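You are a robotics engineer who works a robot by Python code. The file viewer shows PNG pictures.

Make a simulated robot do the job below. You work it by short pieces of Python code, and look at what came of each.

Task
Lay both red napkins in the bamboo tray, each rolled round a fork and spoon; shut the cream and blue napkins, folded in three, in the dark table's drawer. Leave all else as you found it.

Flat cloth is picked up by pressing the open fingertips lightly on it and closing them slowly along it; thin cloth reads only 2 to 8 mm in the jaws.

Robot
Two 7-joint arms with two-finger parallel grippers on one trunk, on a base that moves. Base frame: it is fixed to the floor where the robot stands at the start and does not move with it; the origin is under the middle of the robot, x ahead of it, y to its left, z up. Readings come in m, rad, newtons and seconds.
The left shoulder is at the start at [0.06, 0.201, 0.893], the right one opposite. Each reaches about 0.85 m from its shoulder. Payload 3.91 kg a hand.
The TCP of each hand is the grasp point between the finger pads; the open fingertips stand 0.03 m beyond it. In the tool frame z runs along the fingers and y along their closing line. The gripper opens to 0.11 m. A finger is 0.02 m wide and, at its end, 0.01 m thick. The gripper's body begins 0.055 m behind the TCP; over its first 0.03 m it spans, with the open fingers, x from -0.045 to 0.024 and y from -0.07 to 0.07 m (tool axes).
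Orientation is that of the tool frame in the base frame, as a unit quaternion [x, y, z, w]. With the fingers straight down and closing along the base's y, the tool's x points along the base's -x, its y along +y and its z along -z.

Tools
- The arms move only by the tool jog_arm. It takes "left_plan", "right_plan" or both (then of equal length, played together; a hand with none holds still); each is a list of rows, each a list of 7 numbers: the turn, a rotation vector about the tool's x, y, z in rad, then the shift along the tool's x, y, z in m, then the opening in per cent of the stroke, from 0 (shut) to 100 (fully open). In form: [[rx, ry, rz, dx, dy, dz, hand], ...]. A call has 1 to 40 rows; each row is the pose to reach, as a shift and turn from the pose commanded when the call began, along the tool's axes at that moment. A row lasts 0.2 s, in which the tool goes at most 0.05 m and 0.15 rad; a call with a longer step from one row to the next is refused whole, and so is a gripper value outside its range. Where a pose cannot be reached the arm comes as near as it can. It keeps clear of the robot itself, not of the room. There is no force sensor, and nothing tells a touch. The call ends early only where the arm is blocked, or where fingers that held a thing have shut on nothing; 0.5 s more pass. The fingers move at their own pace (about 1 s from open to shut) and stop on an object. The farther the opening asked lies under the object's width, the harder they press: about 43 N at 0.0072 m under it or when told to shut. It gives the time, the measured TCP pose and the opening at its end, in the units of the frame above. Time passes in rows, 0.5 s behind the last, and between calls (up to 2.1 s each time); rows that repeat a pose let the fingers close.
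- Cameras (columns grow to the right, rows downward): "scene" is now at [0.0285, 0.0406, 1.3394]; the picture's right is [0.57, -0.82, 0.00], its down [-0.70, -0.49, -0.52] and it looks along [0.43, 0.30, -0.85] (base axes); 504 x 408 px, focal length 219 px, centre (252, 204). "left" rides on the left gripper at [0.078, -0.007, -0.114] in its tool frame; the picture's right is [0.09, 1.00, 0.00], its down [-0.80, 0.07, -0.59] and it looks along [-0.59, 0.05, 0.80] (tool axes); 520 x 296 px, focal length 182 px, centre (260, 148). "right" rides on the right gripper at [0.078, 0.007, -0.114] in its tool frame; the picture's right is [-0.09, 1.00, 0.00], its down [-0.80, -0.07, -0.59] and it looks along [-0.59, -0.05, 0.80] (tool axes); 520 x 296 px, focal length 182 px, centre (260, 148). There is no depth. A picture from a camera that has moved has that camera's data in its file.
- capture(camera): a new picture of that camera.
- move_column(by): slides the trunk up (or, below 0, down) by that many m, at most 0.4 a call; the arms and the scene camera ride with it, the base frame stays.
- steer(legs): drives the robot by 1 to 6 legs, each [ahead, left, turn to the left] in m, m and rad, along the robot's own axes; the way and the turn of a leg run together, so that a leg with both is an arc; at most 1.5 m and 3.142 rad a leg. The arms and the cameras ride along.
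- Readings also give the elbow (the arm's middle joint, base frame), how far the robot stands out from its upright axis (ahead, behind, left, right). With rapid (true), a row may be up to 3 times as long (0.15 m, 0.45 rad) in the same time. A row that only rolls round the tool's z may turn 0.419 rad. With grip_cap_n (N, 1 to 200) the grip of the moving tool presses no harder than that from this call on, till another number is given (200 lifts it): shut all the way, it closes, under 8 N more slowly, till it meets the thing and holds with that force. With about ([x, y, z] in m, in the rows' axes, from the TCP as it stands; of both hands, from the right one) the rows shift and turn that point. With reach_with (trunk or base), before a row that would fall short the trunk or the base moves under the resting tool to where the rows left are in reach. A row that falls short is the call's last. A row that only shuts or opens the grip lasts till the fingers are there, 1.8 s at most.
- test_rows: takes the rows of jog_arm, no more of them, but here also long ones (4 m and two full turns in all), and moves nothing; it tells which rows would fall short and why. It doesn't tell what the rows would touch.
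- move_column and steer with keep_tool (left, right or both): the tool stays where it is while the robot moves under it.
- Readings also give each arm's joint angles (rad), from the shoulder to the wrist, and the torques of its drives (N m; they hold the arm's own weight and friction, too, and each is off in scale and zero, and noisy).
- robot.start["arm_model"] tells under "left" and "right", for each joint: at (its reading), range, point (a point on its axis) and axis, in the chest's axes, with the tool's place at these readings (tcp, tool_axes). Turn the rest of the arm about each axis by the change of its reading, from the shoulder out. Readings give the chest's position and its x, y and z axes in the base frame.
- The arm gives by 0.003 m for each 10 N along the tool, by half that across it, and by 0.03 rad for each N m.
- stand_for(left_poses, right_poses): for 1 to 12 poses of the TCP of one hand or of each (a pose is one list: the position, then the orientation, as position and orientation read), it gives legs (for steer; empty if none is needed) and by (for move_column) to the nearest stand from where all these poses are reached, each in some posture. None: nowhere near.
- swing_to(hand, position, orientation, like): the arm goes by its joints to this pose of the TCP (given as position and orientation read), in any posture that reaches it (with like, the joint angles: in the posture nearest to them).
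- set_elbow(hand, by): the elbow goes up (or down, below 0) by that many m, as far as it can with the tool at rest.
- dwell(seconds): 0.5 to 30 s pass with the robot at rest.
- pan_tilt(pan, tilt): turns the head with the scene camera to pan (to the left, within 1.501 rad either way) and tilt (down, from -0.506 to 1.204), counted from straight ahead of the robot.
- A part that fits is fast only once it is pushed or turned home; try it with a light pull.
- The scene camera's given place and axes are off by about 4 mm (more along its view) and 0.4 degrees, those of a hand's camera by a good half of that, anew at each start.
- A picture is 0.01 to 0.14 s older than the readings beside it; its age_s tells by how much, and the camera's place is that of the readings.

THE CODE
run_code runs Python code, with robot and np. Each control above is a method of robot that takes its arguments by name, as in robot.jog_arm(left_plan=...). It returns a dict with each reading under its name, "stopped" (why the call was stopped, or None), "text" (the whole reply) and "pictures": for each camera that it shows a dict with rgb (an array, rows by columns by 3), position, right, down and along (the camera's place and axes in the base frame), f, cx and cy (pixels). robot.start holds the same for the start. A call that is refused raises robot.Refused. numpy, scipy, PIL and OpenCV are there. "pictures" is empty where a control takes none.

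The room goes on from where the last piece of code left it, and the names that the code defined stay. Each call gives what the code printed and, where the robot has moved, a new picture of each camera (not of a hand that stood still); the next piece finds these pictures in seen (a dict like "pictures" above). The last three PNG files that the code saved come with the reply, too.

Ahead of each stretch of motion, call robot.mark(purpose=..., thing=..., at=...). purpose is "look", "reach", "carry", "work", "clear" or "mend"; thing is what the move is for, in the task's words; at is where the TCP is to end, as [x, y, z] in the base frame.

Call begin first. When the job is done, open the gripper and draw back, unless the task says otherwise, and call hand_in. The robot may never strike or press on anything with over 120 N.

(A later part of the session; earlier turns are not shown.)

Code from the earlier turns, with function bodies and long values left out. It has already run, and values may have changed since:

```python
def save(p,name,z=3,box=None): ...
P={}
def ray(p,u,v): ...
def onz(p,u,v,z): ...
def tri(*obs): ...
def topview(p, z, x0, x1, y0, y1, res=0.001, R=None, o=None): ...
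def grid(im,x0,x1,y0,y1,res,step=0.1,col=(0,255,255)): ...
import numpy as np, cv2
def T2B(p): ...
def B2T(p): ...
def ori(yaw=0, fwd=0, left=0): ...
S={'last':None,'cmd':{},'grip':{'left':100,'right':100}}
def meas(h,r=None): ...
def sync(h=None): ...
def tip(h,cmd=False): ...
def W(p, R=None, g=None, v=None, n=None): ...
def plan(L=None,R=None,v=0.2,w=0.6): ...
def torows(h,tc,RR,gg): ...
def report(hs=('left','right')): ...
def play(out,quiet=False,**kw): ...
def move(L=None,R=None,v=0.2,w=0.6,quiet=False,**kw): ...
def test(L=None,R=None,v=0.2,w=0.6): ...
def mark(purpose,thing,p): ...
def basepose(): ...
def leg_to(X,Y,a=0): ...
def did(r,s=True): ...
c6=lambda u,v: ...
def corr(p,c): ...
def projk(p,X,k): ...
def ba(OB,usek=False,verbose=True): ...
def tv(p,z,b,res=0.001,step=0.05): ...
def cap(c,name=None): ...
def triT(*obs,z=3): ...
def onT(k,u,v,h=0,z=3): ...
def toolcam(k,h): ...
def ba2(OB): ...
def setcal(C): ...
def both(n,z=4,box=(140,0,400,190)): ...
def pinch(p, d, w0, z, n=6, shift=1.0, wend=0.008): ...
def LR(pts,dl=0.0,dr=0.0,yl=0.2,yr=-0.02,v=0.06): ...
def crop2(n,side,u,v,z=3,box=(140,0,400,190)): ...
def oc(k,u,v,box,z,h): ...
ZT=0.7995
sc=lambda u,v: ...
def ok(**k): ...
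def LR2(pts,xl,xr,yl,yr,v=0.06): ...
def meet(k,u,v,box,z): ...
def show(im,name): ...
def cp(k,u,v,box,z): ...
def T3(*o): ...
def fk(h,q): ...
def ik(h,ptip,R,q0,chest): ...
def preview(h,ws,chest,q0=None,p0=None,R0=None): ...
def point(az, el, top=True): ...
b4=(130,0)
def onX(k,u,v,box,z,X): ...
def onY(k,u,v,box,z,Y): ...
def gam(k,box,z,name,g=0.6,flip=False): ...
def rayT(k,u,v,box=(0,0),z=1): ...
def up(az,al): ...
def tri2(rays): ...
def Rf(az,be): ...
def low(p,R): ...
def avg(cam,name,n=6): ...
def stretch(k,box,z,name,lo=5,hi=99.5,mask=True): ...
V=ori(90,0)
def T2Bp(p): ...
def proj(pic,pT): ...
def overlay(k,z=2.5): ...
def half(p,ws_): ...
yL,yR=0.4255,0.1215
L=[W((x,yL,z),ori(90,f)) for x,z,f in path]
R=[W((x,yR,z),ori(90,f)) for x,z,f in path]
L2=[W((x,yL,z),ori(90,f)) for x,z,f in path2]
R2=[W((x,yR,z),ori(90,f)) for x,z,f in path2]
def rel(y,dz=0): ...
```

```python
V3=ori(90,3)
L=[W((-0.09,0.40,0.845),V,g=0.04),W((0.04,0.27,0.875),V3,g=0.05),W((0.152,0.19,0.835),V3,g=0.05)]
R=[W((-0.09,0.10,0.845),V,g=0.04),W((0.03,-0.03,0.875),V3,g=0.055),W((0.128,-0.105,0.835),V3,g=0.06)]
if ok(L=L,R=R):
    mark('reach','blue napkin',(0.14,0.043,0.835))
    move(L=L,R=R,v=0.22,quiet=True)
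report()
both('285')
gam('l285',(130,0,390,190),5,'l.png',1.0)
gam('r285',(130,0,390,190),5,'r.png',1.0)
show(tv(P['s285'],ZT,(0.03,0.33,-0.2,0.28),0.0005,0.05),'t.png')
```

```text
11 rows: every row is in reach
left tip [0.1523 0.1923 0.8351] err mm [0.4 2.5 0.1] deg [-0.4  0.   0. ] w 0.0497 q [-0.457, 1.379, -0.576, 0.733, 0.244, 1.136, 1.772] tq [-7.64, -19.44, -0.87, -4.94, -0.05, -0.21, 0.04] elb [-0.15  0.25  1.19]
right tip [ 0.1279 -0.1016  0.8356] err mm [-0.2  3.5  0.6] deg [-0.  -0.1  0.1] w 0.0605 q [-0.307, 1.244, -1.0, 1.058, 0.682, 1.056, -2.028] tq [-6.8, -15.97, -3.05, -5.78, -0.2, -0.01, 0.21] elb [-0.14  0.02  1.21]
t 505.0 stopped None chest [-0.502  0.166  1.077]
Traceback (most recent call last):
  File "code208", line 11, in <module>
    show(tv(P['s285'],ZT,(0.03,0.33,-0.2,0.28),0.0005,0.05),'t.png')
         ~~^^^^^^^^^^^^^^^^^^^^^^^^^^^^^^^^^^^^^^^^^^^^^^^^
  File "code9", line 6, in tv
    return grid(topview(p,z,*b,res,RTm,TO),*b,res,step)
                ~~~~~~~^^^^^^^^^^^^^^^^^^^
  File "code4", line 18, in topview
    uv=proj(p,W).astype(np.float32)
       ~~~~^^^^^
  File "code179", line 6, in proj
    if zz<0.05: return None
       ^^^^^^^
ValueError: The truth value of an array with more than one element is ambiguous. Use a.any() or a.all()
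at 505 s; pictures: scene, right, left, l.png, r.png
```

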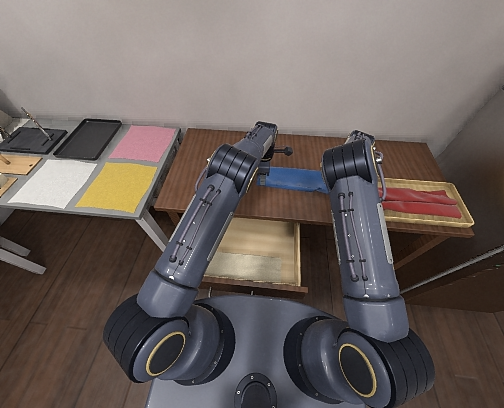

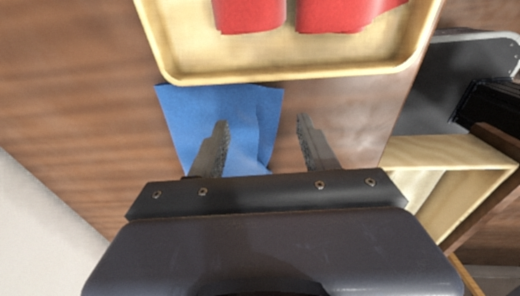

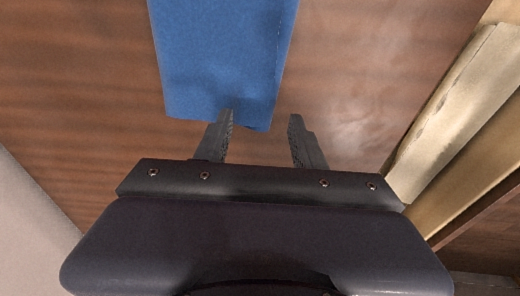

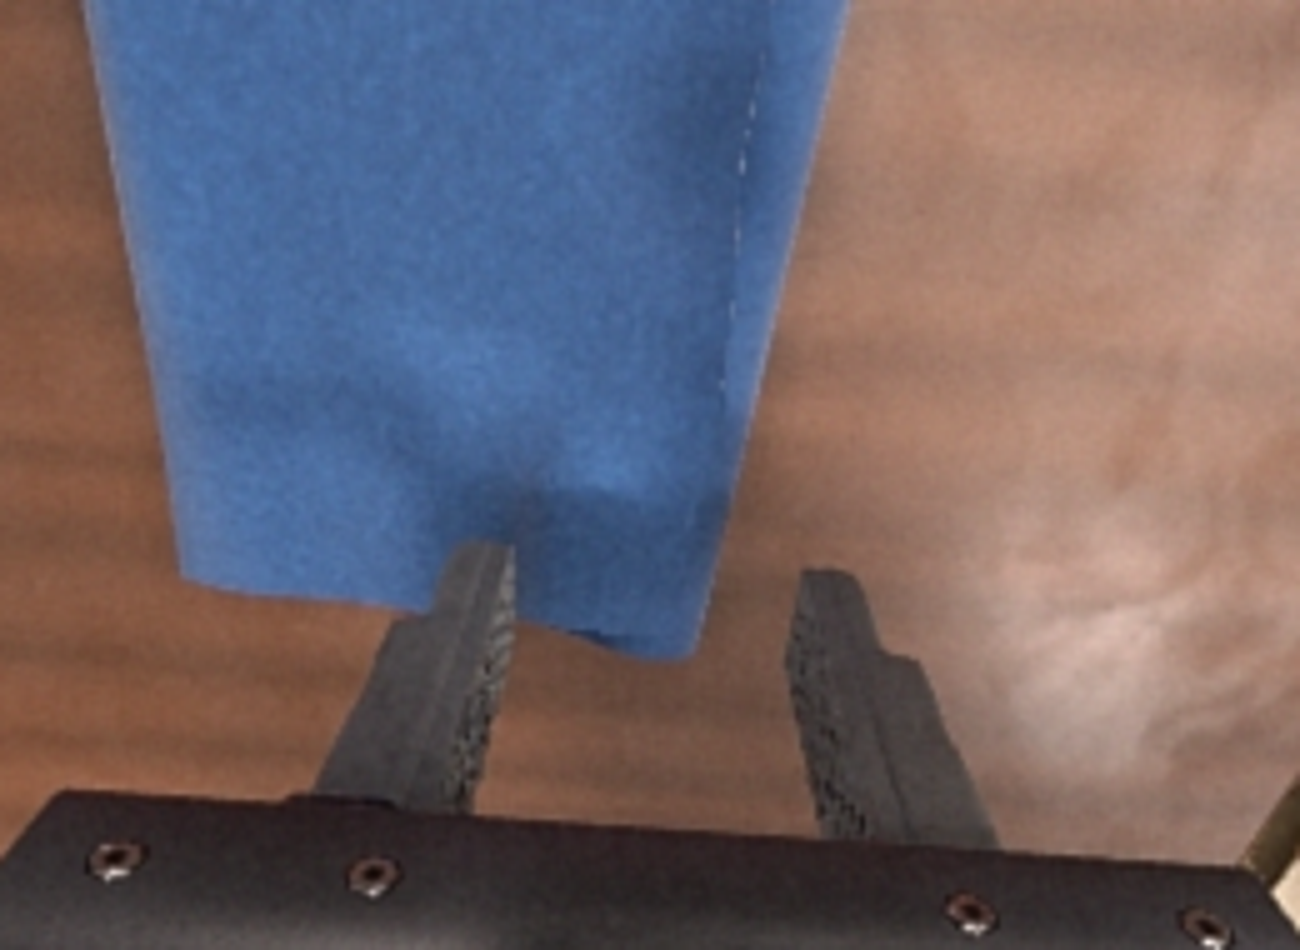

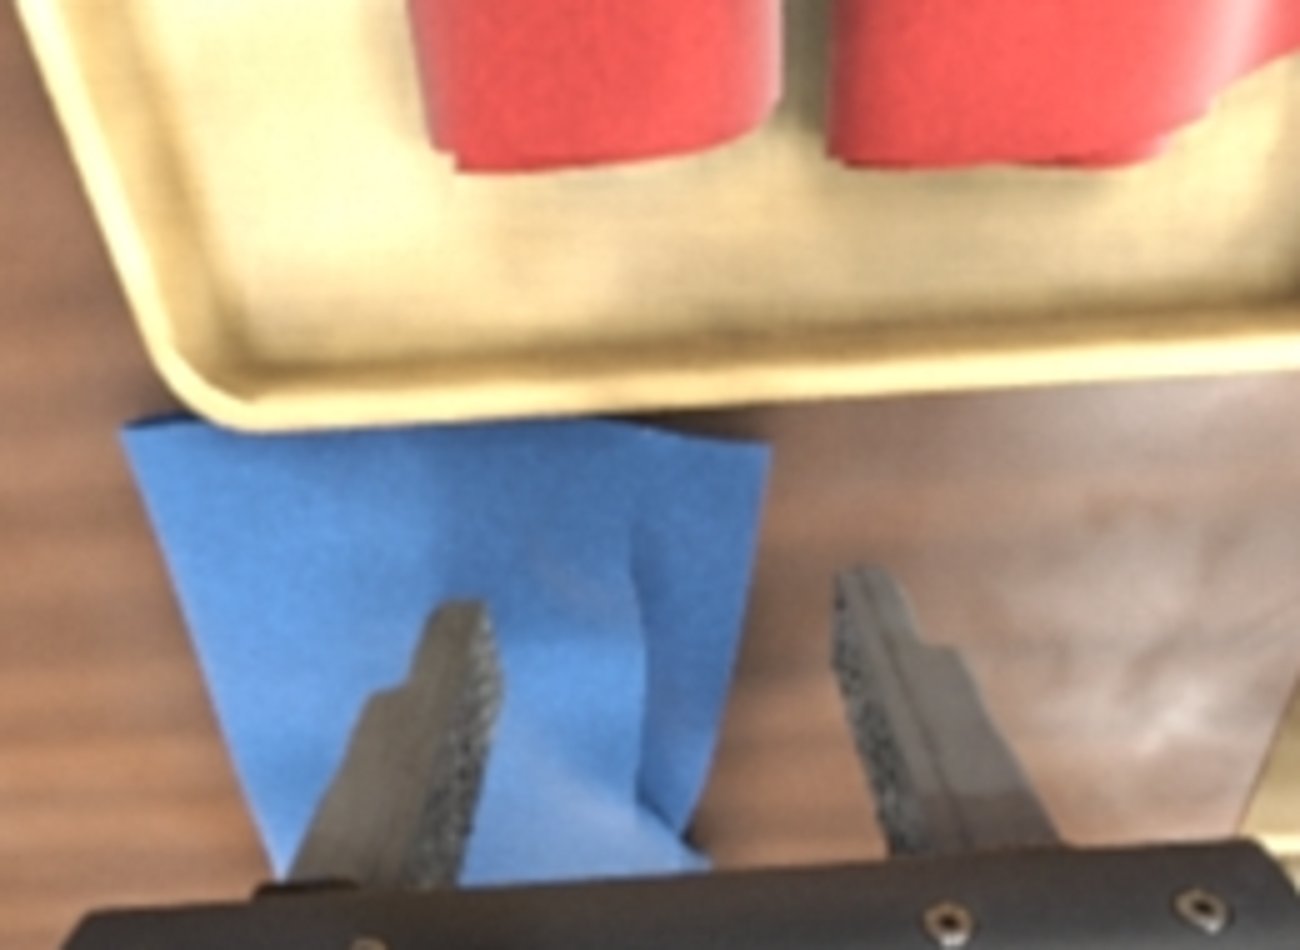

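```python
projT=proj
def proj(p,Wp):
    d=np.asarray(Wp,float)-np.array(p['position']);zz=d@np.array(p['along'])
    return np.stack([p['cx']+p['f']*(d@np.array(p['right']))/zz,p['cy']+p['f']*(d@np.array(p['down']))/zz],-1)
for u,v in [(694,655),(715,570),(735,480),(850,0)]: print('L fold',oc('l285',u,v,b4,5,0.004))
for u,v in [(690,530),(722,390),(765,50),(580,630)]: print('L flap',oc('l285',u,v,b4,5,0.007))
for u,v in [(770,445),(750,560),(735,650),(690,830)]: print('R fold',oc('r285',u,v,b4,5,0.004))
for u,v in [(650,432),(632,540),(645,650),(640,800)]: print('R flap',oc('r285',u,v,b4,5,0.007))
print('far fold',oc('l285',182,578,b4,5,0.004),oc('r285',121,432,b4,5,0.004),'tray',oc('r285',700,415,b4,5,0.024))
gam('l285',(380,10,520,210),6,'l.png',1.3)
show(tv(P['s285'],ZT,(0.03,0.33,-0.2,0.28),0.0005,0.05),'t.png')
gam('r285',(200,70,320,180),10,'r.png',1.0)
```

```text
L fold [0.1427 0.2205 0.8035]
L fold [0.1406 0.1993 0.8035]
L fold [0.1392 0.1796 0.8035]
L fold [0.1324 0.1049 0.8035]
L flap [0.147  0.1898 0.8065]
L flap [0.1441 0.162  0.8065]
L flap [0.1442 0.1119 0.8065]
L flap [0.1683 0.2153 0.8065]
R fold [ 0.1064 -0.1227  0.8035]
R fold [ 0.1108 -0.0989  0.8035]
R fold [ 0.1146 -0.0774  0.8035]
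R fold [ 0.1278 -0.0242  0.8035]
R flap [ 0.129  -0.1277  0.8065]
R flap [ 0.1346 -0.1062  0.8065]
R flap [ 0.1343 -0.0803  0.8065]
R flap [ 0.1394 -0.0373  0.8065]
far fold [0.2565 0.2142 0.8035] [ 0.2339 -0.1341  0.8035] tray [ 0.119  -0.1354  0.8235]
at 505 s; pictures: l.png, t.png, r.png
```

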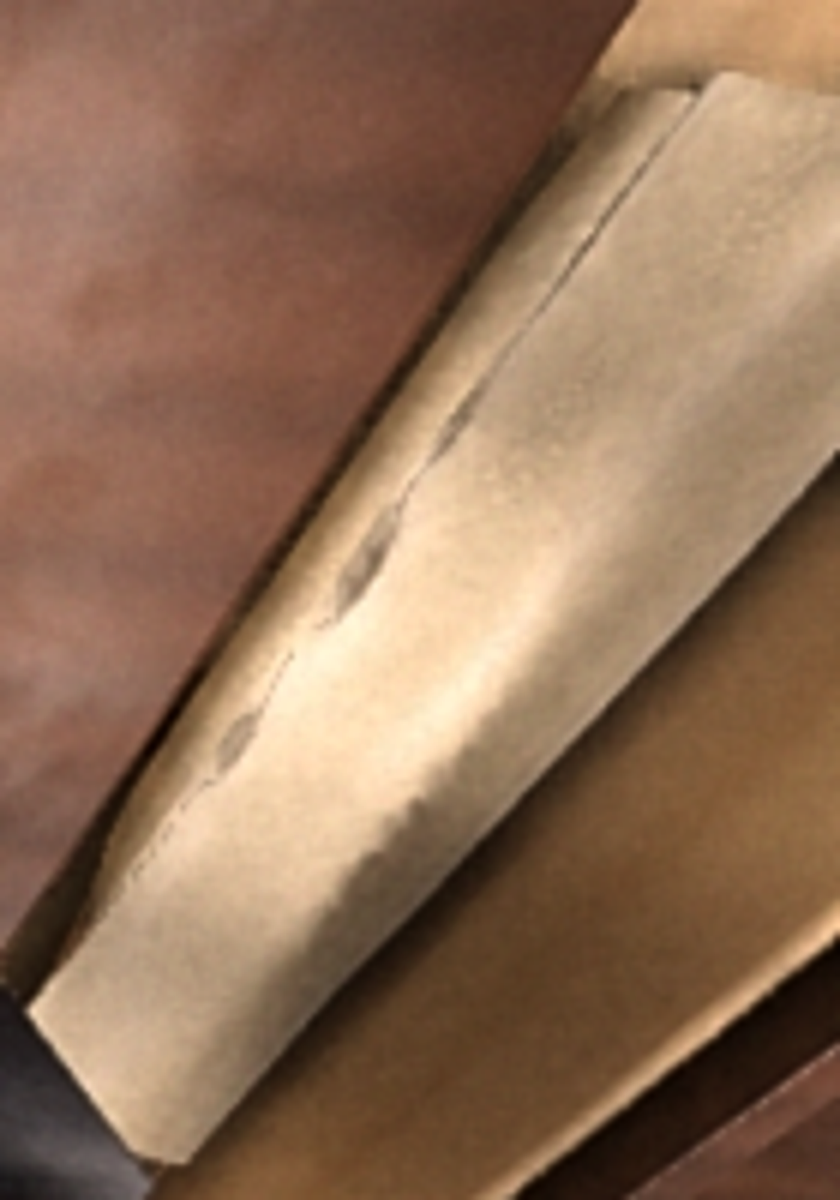

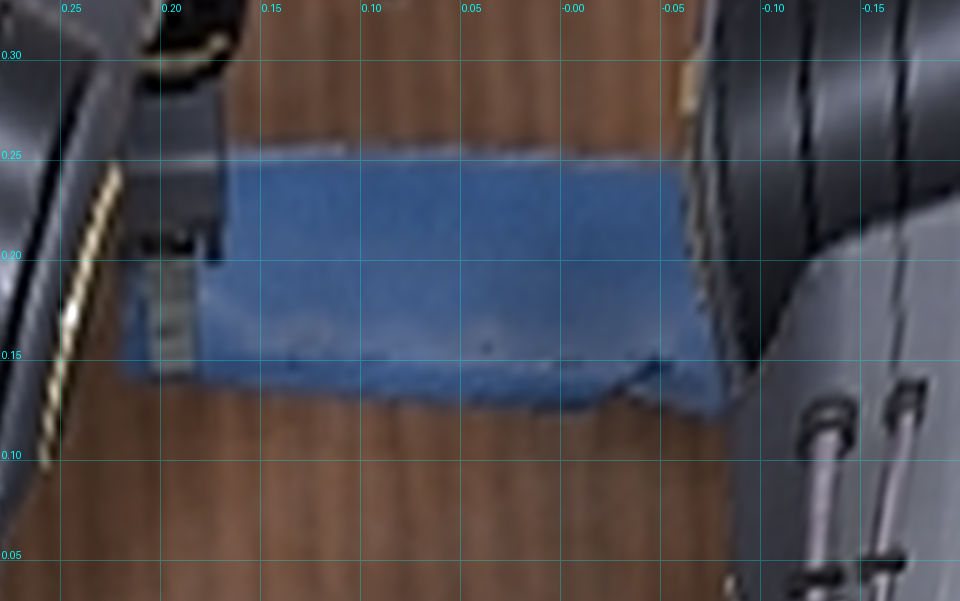

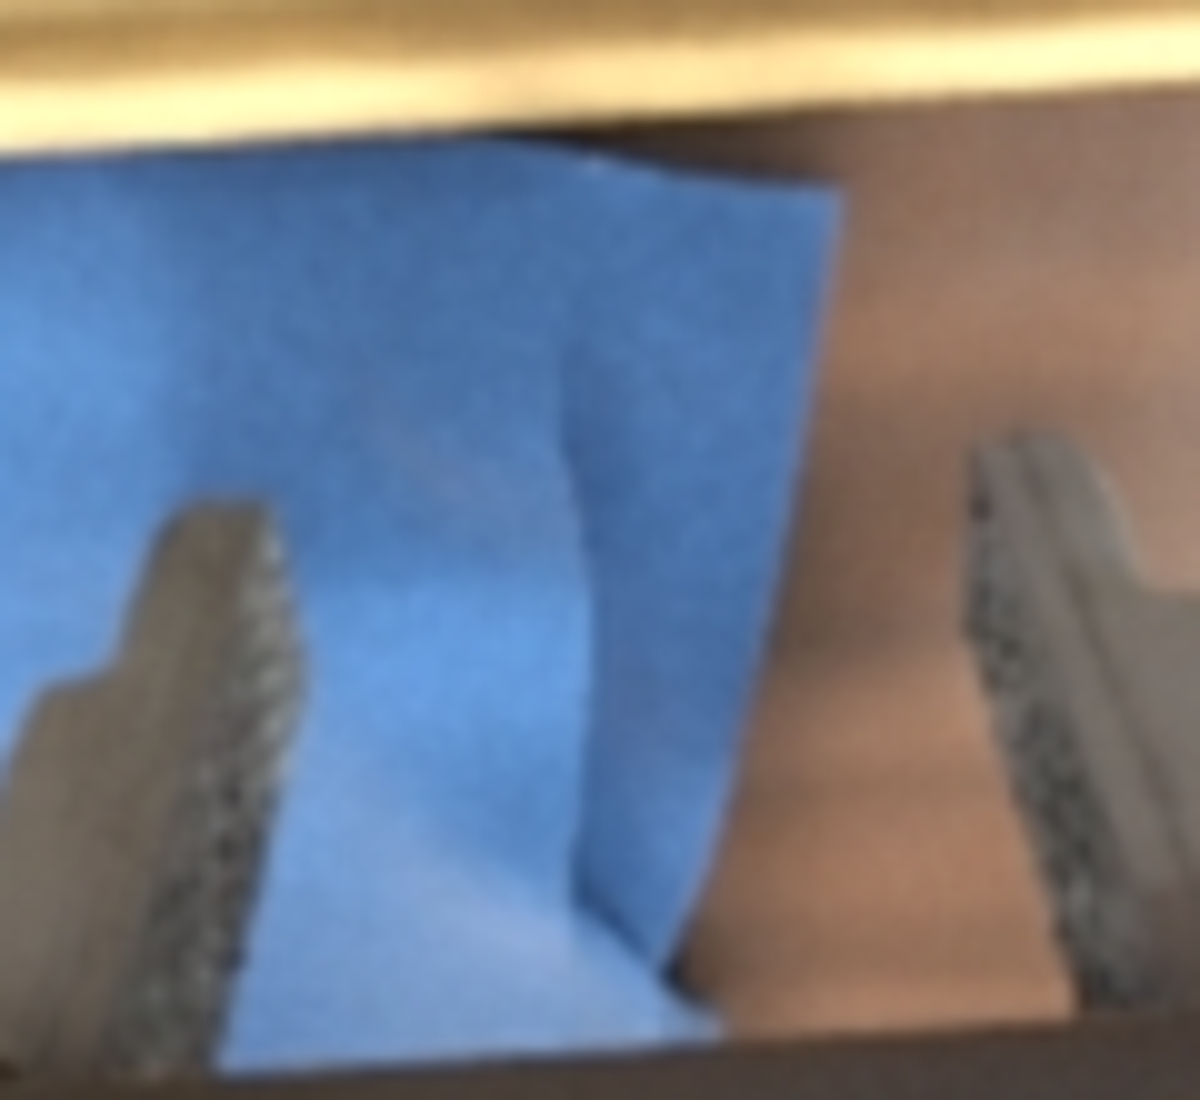

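```python
pL=np.array([0.1562,0.1895,0.8003]);pR=np.array([0.1345,-0.1045,0.8003]);wL,wR=0.043,0.057
def cl(p,w0,fr): return [W(p+[(w0-w)/2,0,0],g=w) for w in [w0+(0.008-w0)*f for f in fr]]
fr1=(0.14,0.28,0.43,0.57,0.71)
L=[W((pL[0],pL[1],0.812),V3,g=wL),W(pL,V3,g=wL,v=0.03)]+cl(pL,wL,fr1)
R=[W((pR[0],pR[1],0.812),V3,g=wR),W(pR,V3,g=wR,v=0.03)]+cl(pR,wR,fr1)
if ok(L=L+cl(pL,wL,(1,)),R=R+cl(pR,wR,(1,))):
    mark('reach','blue napkin',(0.168,0.045,0.802))
    move(L=L,R=R,v=0.07,quiet=True)
report()
both('286')
gam('l286',(170,30,370,180),6,'l.png',0.9)
gam('r286',(170,60,370,180),6,'r.png',1.0)
```

```text
9 rows: every row is in reach
left tip [0.1689 0.1911 0.8017] err mm [0.2 1.6 1.4] deg [-0.  -0.1 -0.1] w 0.0173 q [-0.393, 1.501, -0.572, 0.564, 0.243, 1.166, 1.787] tq [-7.13, -18.52, -0.9, -4.48, -0.13, -0.31, 0.06] elb [-0.13  0.25  1.14]
right tip [ 0.1523 -0.1008  0.8014] err mm [0.4 3.6 1.1] deg [0.1 0.  0.1] w 0.0212 q [-0.223, 1.358, -0.991, 0.885, 0.71, 1.082, -1.983] tq [-6.55, -15.83, -2.39, -4.52, -0.26, 0.13, 0.11] elb [-0.12  0.01  1.17]
t 507.3 stopped None chest [-0.502  0.166  1.078]
at 507 s; pictures: scene, right, left, l.png, r.png
```

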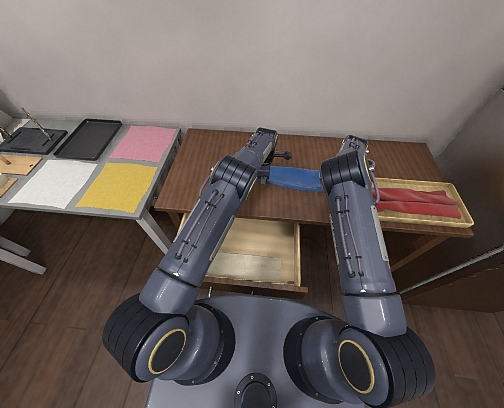

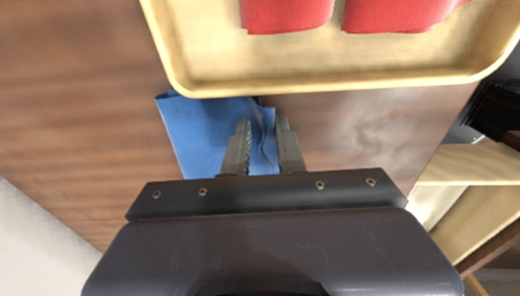

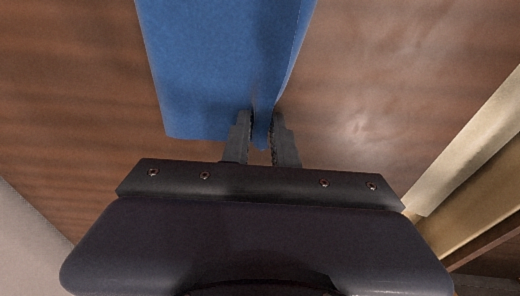

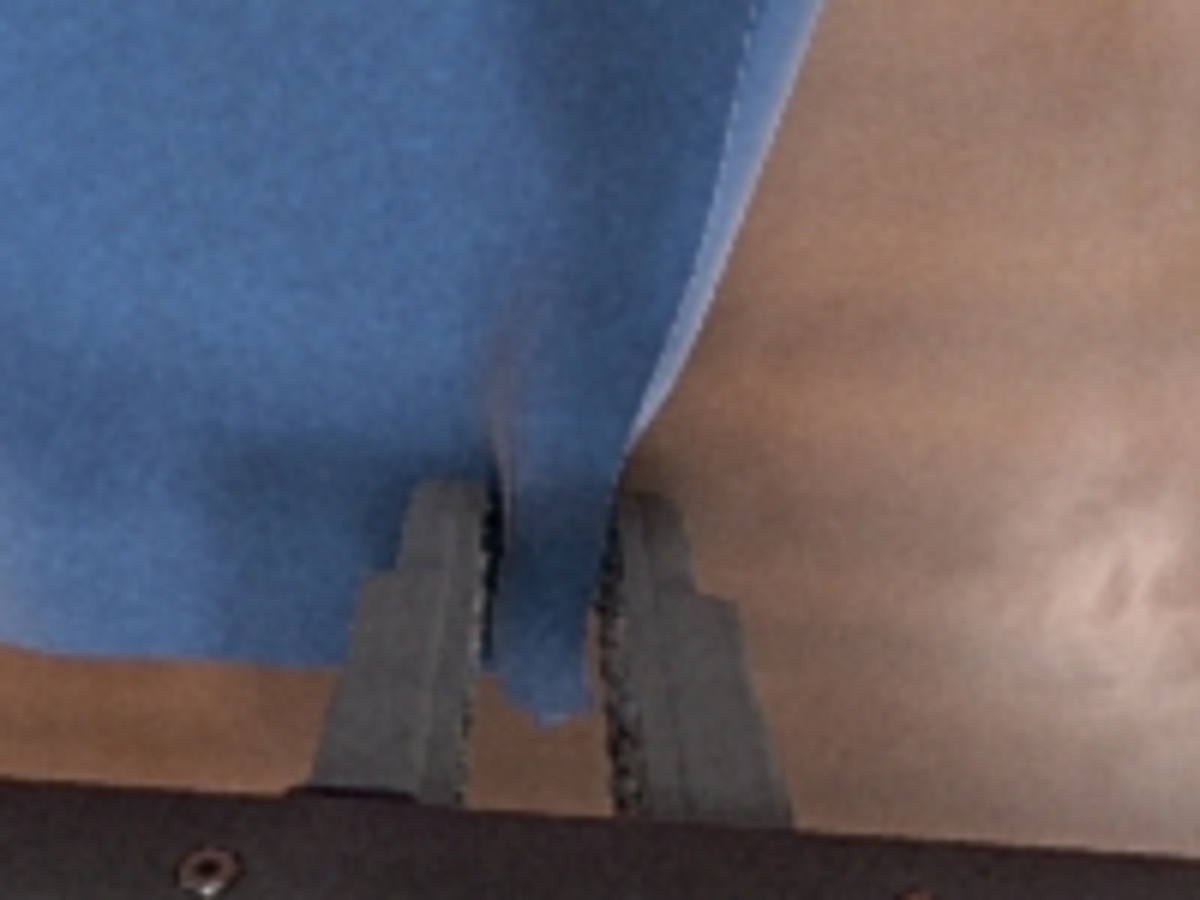

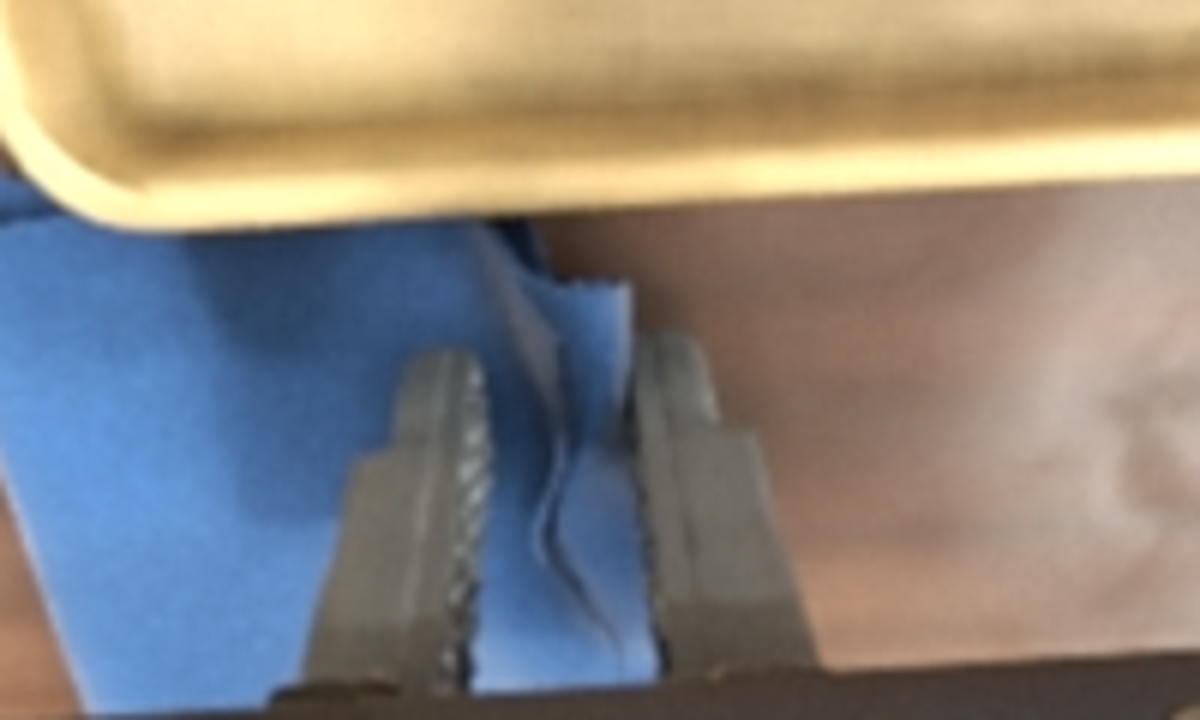

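```python
L=cl(pL,wL,(0.86,1.0))+[W(pL+[(wL-0.006)/2,0,0],g=0.0),W(None)]
R=cl(pR,wR,(0.86,1.0))+[W(pR+[(wR-0.006)/2,0,0],g=0.0),W(None)]
move(L=L,R=R,v=0.06,quiet=True)
report()
both('287')
gam('l287',(170,30,370,180),6,'l.png',0.9)
gam('r287',(170,60,370,180),6,'r.png',1.0)
```

```text
left tip [0.1746 0.1916 0.8019] err mm [-0.   2.1  1.6] deg [-0.1  0.1 -0.1] w 0.0023 q [-0.372, 1.527, -0.572, 0.49, 0.241, 1.206, 1.794] tq [-6.54, -17.85, -0.77, -4.01, -0.2, -0.24, 0.08] elb [-0.13  0.26  1.13]
right tip [ 0.1598 -0.1006  0.8021] err mm [-0.2  4.   1.8] deg [-0.2  0.1  0.1] w 0.0032 q [-0.208, 1.375, -0.995, 0.827, 0.702, 1.108, -1.957] tq [-5.7, -15.67, -2.89, -5.13, -0.45, -0.18, 0.19] elb [-0.12  0.01  1.16]
t 508.7 stopped None chest [-0.502  0.166  1.078]
at 509 s; pictures: scene, right, left, l.png, r.png
```

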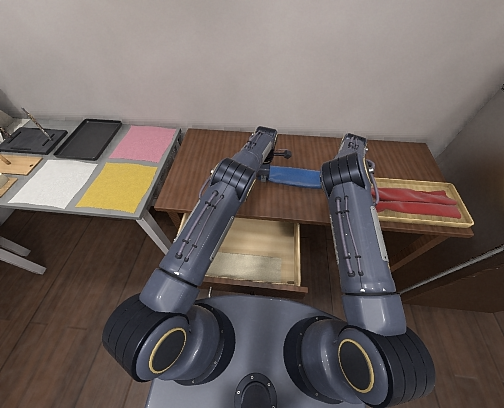

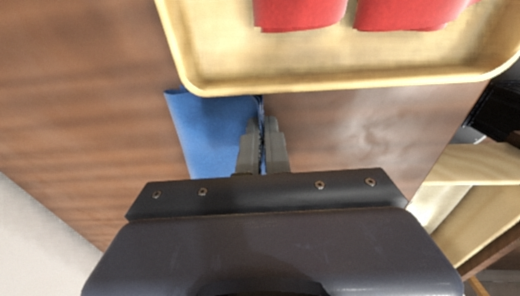

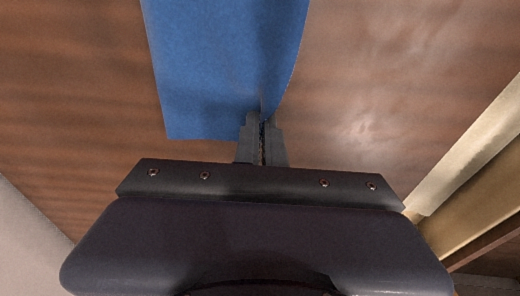

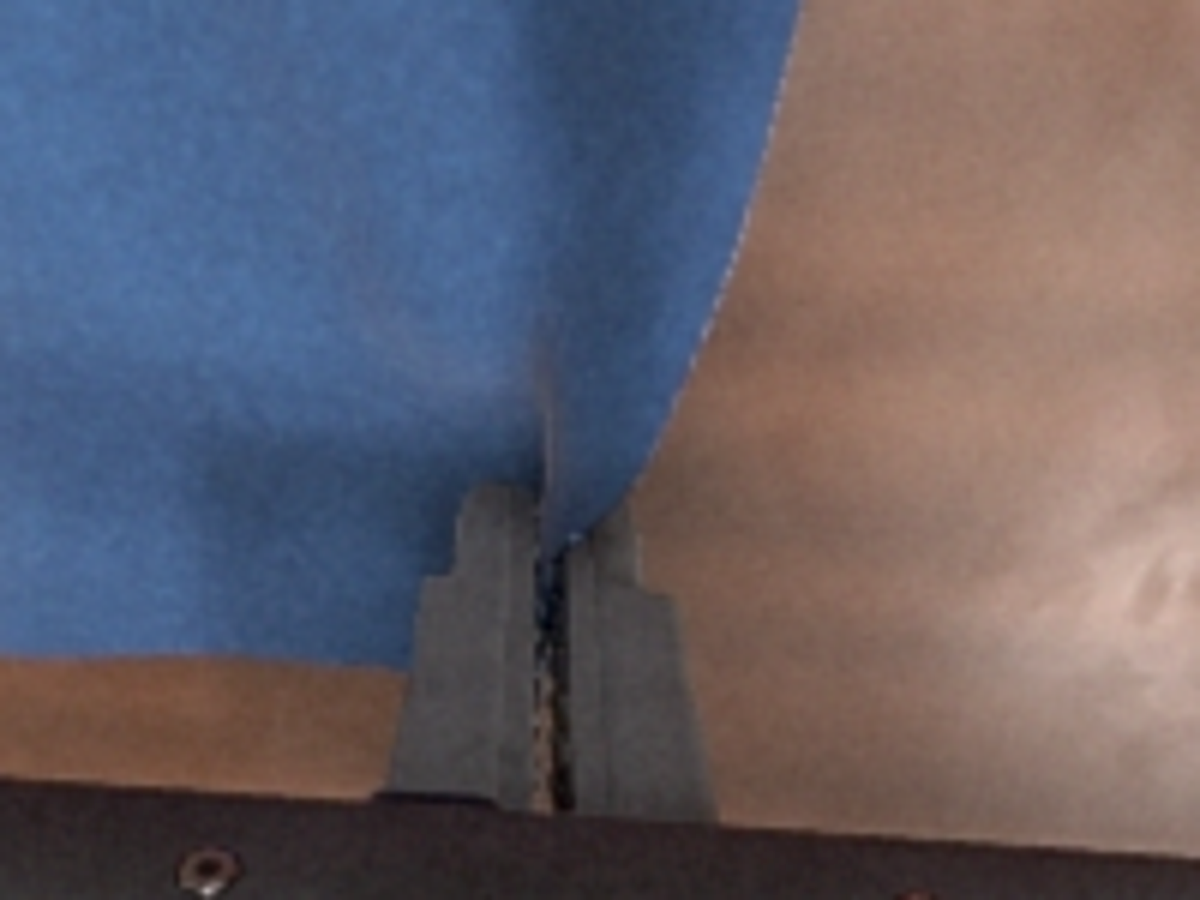

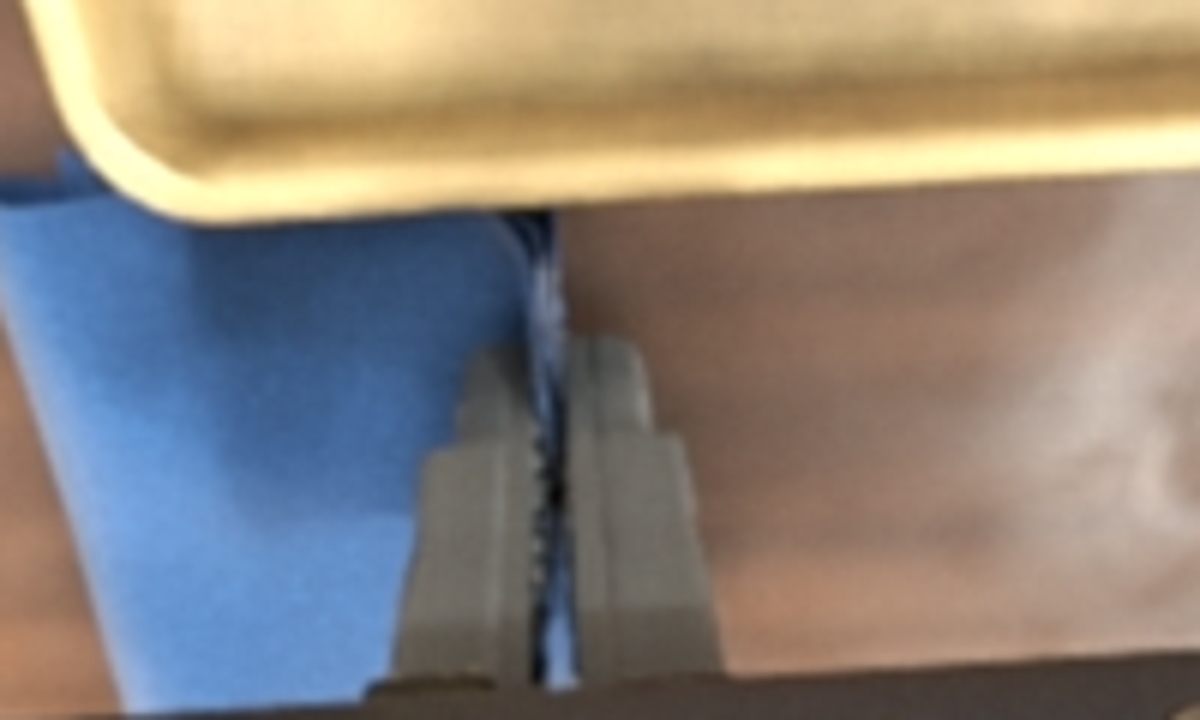

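```python
L=[W((0.171,0.195,0.83),V3),W((0.155,0.215,0.875),V3),W((0.12,0.255,0.912),V3)]
R=[W((0.158,-0.099,0.83),V3),W((0.147,-0.0805,0.875),V3),W((0.12,-0.042,0.912),V3)]
if ok(L=L,R=R):
    mark('carry','blue napkin',(0.12,0.106,0.912))
    move(L=L,R=R,v=0.12,quiet=True)
report()
both('288')
gam('l288',(130,0,390,190),5,'l.png',0.9)
gam('r288',(130,30,390,190),5,'r.png',1.0)
gam('s288',(220,140,350,220),9,'s.png',0.9)
```

```text
5 rows: every row is in reach
left tip [0.1192 0.2572 0.9125] err mm [-0.7  2.2  0.5] deg [-0.1  0.1 -0.1] w 0.0023 q [-0.503, 1.096, -0.604, 1.04, 0.199, 1.11, 1.665] tq [-6.74, -16.35, -1.29, -5.38, -0.15, -0.06, 0.11] elb [-0.18  0.28  1.27]
right tip [ 0.1197 -0.0381  0.9123] err mm [-0.3  4.1  0.3] deg [-0.3  0.   0. ] w 0.0032 q [-0.503, 1.162, -1.068, 1.1, 0.642, 1.171, -1.908] tq [-5.78, -14.28, -3.38, -6.45, -0.3, 0.05, 0.24] elb [-0.17  0.06  1.25]
t 510.9 stopped None chest [-0.502  0.167  1.077]
at 512 s; pictures: scene, right, left, l.png, r.png, s.png
```

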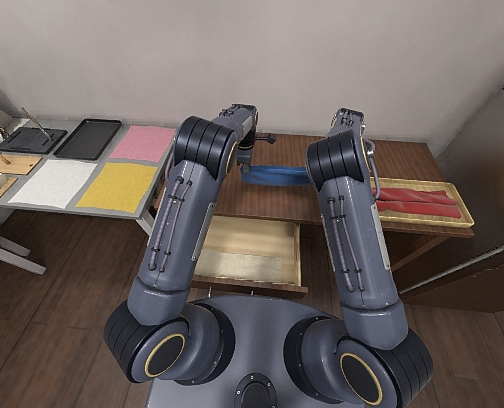

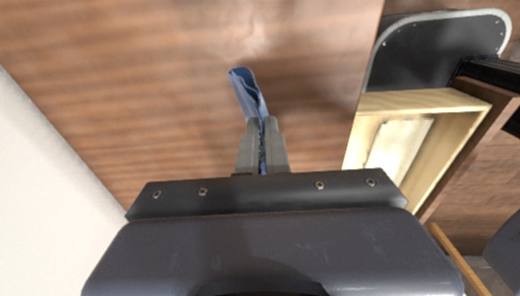

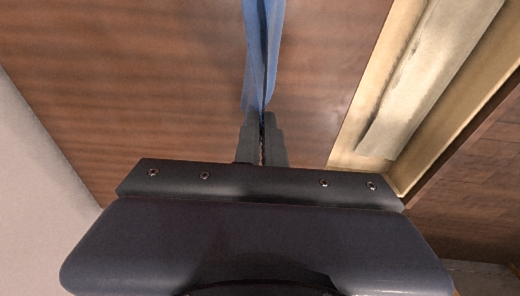

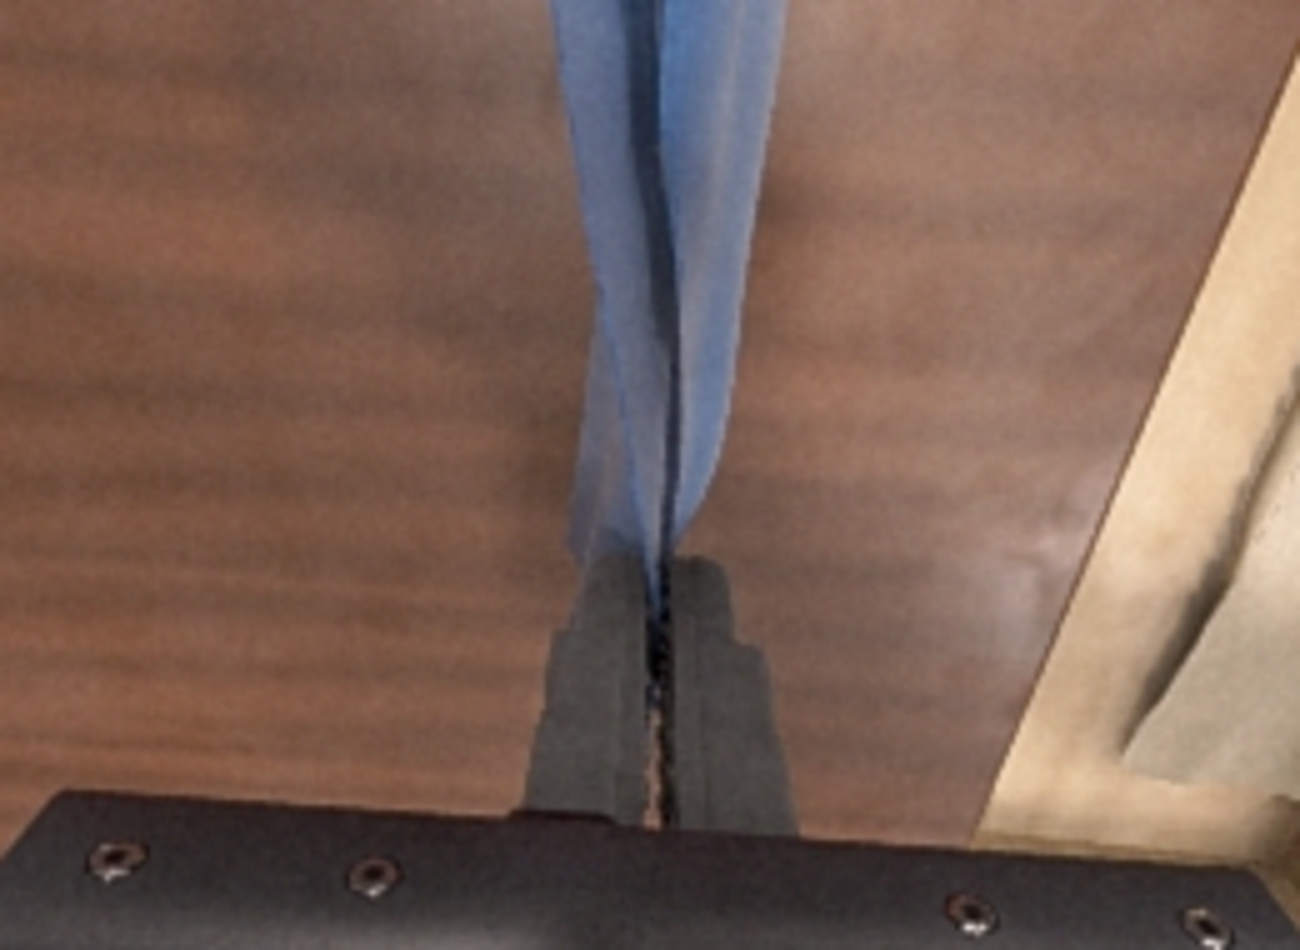

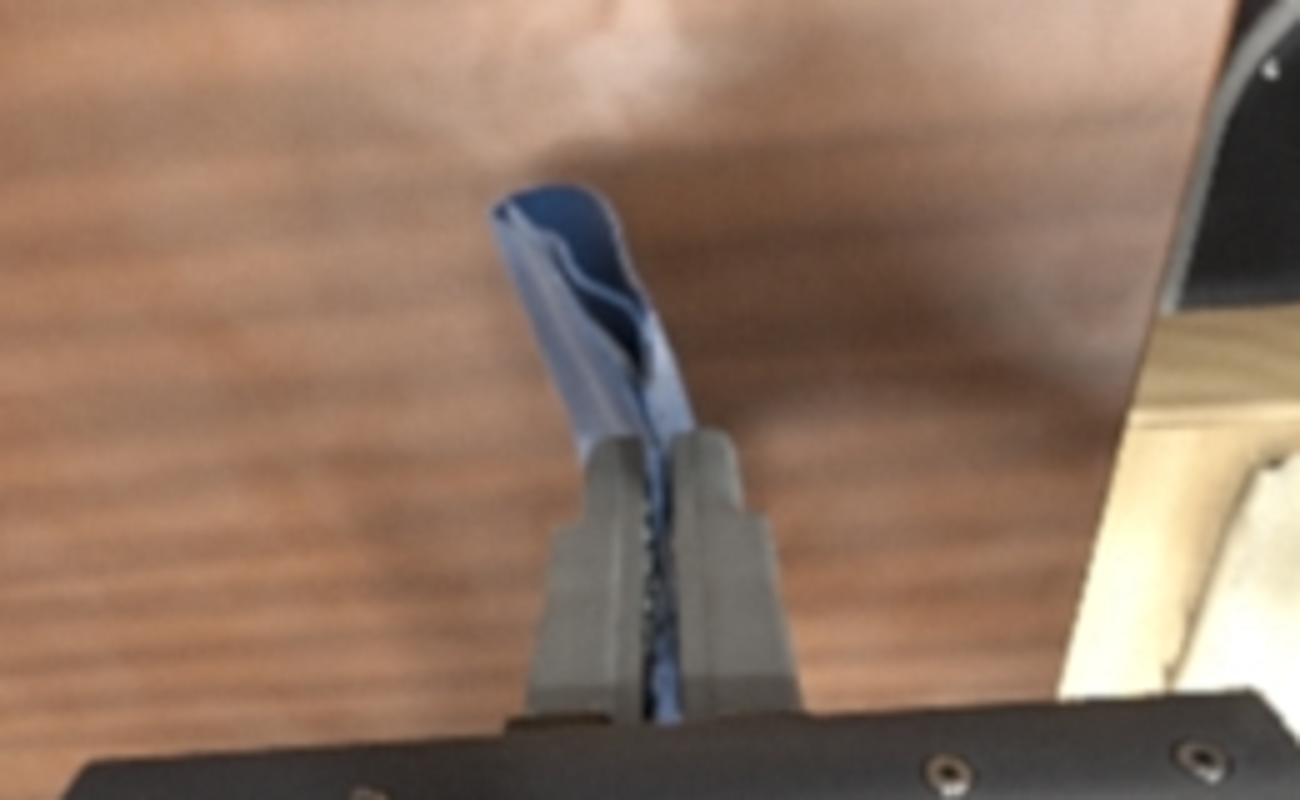

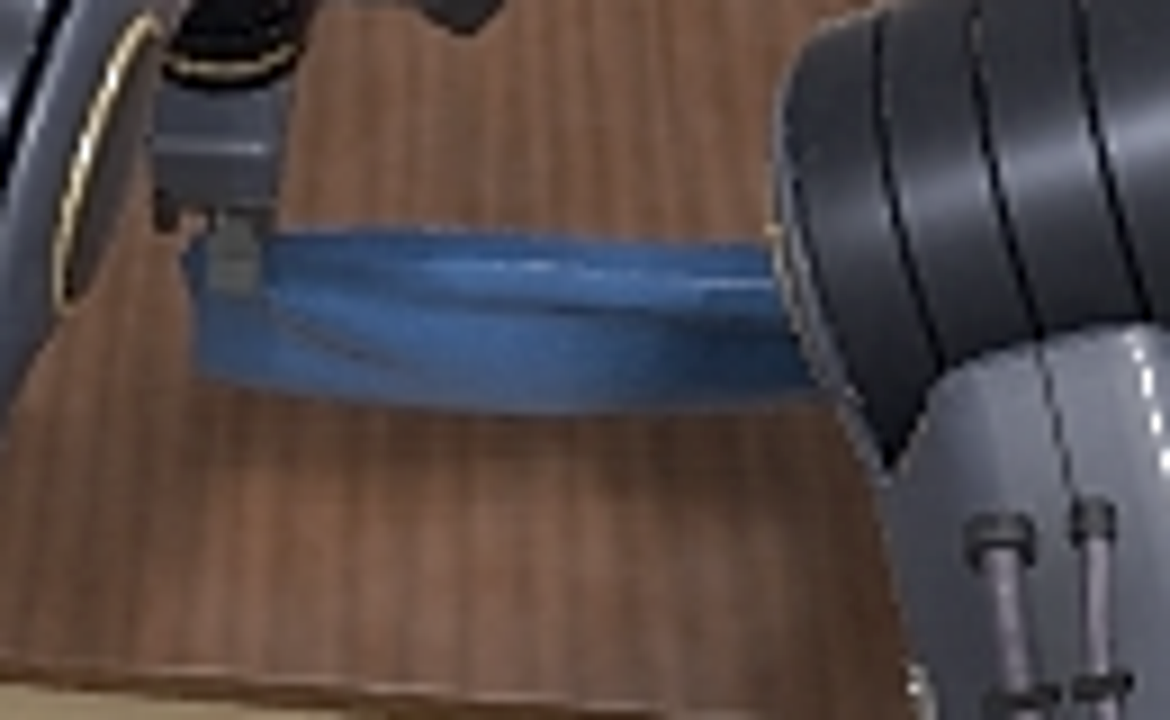

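```python
yL,yR=0.4215,0.1215
L=[W((0.02,0.36,0.915),ori(90,8)),W((-0.05,yL,0.895),ori(90,16)),W((-0.055,yL,0.83),ori(90,27)),W((-0.047,yL,0.785),ori(90,35)),W((-0.034,yL,0.765),ori(90,38))]
R=[W((0.02,0.061,0.915),ori(90,8)),W((-0.05,yR,0.895),ori(90,16)),W((-0.055,yR,0.83),ori(90,27)),W((-0.047,yR,0.785),ori(90,35)),W((-0.034,yR,0.765),ori(90,38))]
path2=[(-0.029,0.750,38),(-0.040,0.733,36),(-0.058,0.712,33),(-0.074,0.698,31),(-0.086,0.690,30)]
L2=[W((x,yL,z),ori(90,f)) for x,z,f in path2];R2=[W((x,yR,z),ori(90,f)) for x,z,f in path2]
print(ok(L=L+L2,R=R+R2))
ch=B2T(np.array(S['last']['chest position']))
preview('left',[(w['p'],w['R']) for w in L+L2],ch);preview('right',[(w['p'],w['R']) for w in R+R2],ch)
```

```text
17 rows: every row is in reach
True
left [0.02  0.36  0.915] q [-0.54  0.74 -0.68  1.67  0.13  0.72  1.49] err 0.0 elb [-0.25  0.34  1.35] wrist [-0.01  0.36  1.15]
left [-0.05   0.422  0.895] q [-0.45  0.53 -0.69  2.06  0.09  0.33  1.33] err 0.0 elb [-0.29  0.4   1.38] wrist [-0.11  0.42  1.12]
left [-0.055  0.422  0.83 ] q [-0.1   0.64 -0.38  2.22  0.06 -0.22  1.28] err 0.0 elb [-0.24  0.44  1.34] wrist [-0.16  0.42  1.04]
left [-0.047  0.422  0.785] q [ 0.07  0.83 -0.27  2.24 -0.06 -0.58  1.33] err 0.0 elb [-0.19  0.46  1.29] wrist [-0.18  0.42  0.98]
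left [-0.034  0.422  0.765] q [ 0.12  0.92 -0.25  2.19 -0.08 -0.69  1.34] err 0.0 elb [-0.18  0.47  1.26] wrist [-0.18  0.42  0.95]
left [-0.029  0.422  0.75 ] q [ 0.13  0.97 -0.25  2.15 -0.09 -0.7   1.34] err 0.0 elb [-0.17  0.47  1.24] wrist [-0.17  0.42  0.94]
left [-0.04   0.422  0.733] q [ 0.15  1.02 -0.25  2.14 -0.09 -0.7   1.34] err 0.0 elb [-0.16  0.47  1.23] wrist [-0.18  0.42  0.92]
left [-0.058  0.422  0.712] q [ 0.16  1.07 -0.26  2.14 -0.09 -0.7   1.34] err 0.0 elb [-0.15  0.47  1.22] wrist [-0.19  0.42  0.91]
left [-0.074  0.422  0.698] q [ 0.17  1.1  -0.26  2.15 -0.09 -0.71  1.34] err 0.0 elb [-0.15  0.47  1.2 ] wrist [-0.2   0.42  0.9 ]
left [-0.086  0.422  0.69 ] q [ 0.19  1.13 -0.27  2.16 -0.09 -0.73  1.34] err 0.0 elb [-0.14  0.47  1.2 ] wrist [-0.2   0.42  0.89]
right [0.02  0.061 0.915] q [-0.93  1.06 -1.09  1.63  0.69  0.87 -1.86] err 0.0 elb [-0.27  0.13  1.31] wrist [-0.01  0.06  1.15]
right [-0.05   0.122  0.895] q [-1.21  1.04 -1.03  1.95  0.82  0.55 -1.81] err 0.0 elb [-0.34  0.16  1.33] wrist [-0.11  0.12  1.12]
right [-0.055  0.122  0.83 ] q [-0.91  0.98 -0.55  2.1   0.92 -0.12 -1.95] err 0.0 elb [-0.27  0.11  1.33] wrist [-0.16  0.12  1.04]
right [-0.047  0.122  0.785] q [-0.68  1.1  -0.29  2.11  0.69 -0.53 -1.77] err 0.0 elb [-0.21  0.09  1.29] wrist [-0.18  0.12  0.98]
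right [-0.034  0.122  0.765] q [-0.63  1.18 -0.27  2.07  0.63 -0.63 -1.72] err 0.0 elb [-0.19  0.09  1.26] wrist [-0.18  0.12  0.95]
right [-0.029  0.122  0.75 ] q [-0.61  1.23 -0.26  2.03  0.61 -0.64 -1.71] err 0.0 elb [-0.18  0.1   1.25] wrist [-0.17  0.12  0.94]
right [-0.04   0.122  0.733] q [-0.59  1.27 -0.25  2.03  0.6  -0.64 -1.7 ] err 0.0 elb [-0.18  0.1   1.23] wrist [-0.18  0.12  0.92]
right [-0.058  0.122  0.712] q [-0.57  1.31 -0.23  2.02  0.59 -0.63 -1.68] err 0.0 elb [-0.17  0.1   1.22] wrist [-0.19  0.12  0.91]
right [-0.074  0.122  0.698] q [-0.56  1.34 -0.21  2.03  0.59 -0.64 -1.67] err 0.0 elb [-0.16  0.1   1.21] wrist [-0.19  0.12  0.9 ]
right [-0.086  0.122  0.69 ] q [-0.56  1.37 -0.2   2.04  0.59 -0.66 -1.66] err 0.0 elb [-0.16  0.1   1.2 ] wrist [-0.2   0.12  0.89]
at 512 s; pictures: scene
```

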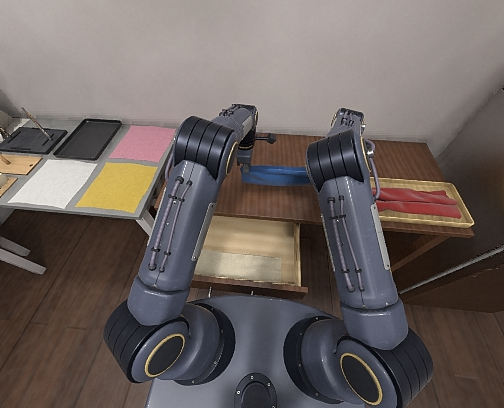

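```python
mark('carry','blue napkin',(-0.086,0.272,0.69))
move(L=L,R=R,v=0.15,w=0.45,quiet=True)
report()
both('289')
gam('l289',(130,0,430,190),4,'l.png',0.8)
gam('r289',(130,0,430,190),4,'r.png',0.9)
gam('s289',(160,190,330,310),7,'s.png',0.9)
```

```text
left tip [-0.0325  0.4236  0.7638] err mm [ 1.5  2.4 -1.1] deg [-0.5  0.1 -0.3] w 0.0023 q [0.19, 0.908, -0.182, 2.185, -0.061, -0.674, 1.264] tq [-5.3, -11.84, 1.07, 0.22, -0.1, -0.94, 0.05] elb [-0.18  0.49  1.26]
right tip [-0.0333  0.1245  0.7645] err mm [ 0.7  3.  -0.5] deg [-0.1  0.  -0. ] w 0.0032 q [-0.588, 1.176, -0.215, 2.063, 0.663, -0.66, -1.791] tq [-4.34, -12.22, 0.92, -2.06, -0.23, -0.83, 0.2] elb [-0.19  0.08  1.26]
t 515.7 stopped None chest [-0.503  0.168  1.078]
at 516 s; pictures: scene, right, left, l.png, r.png, s.png
```

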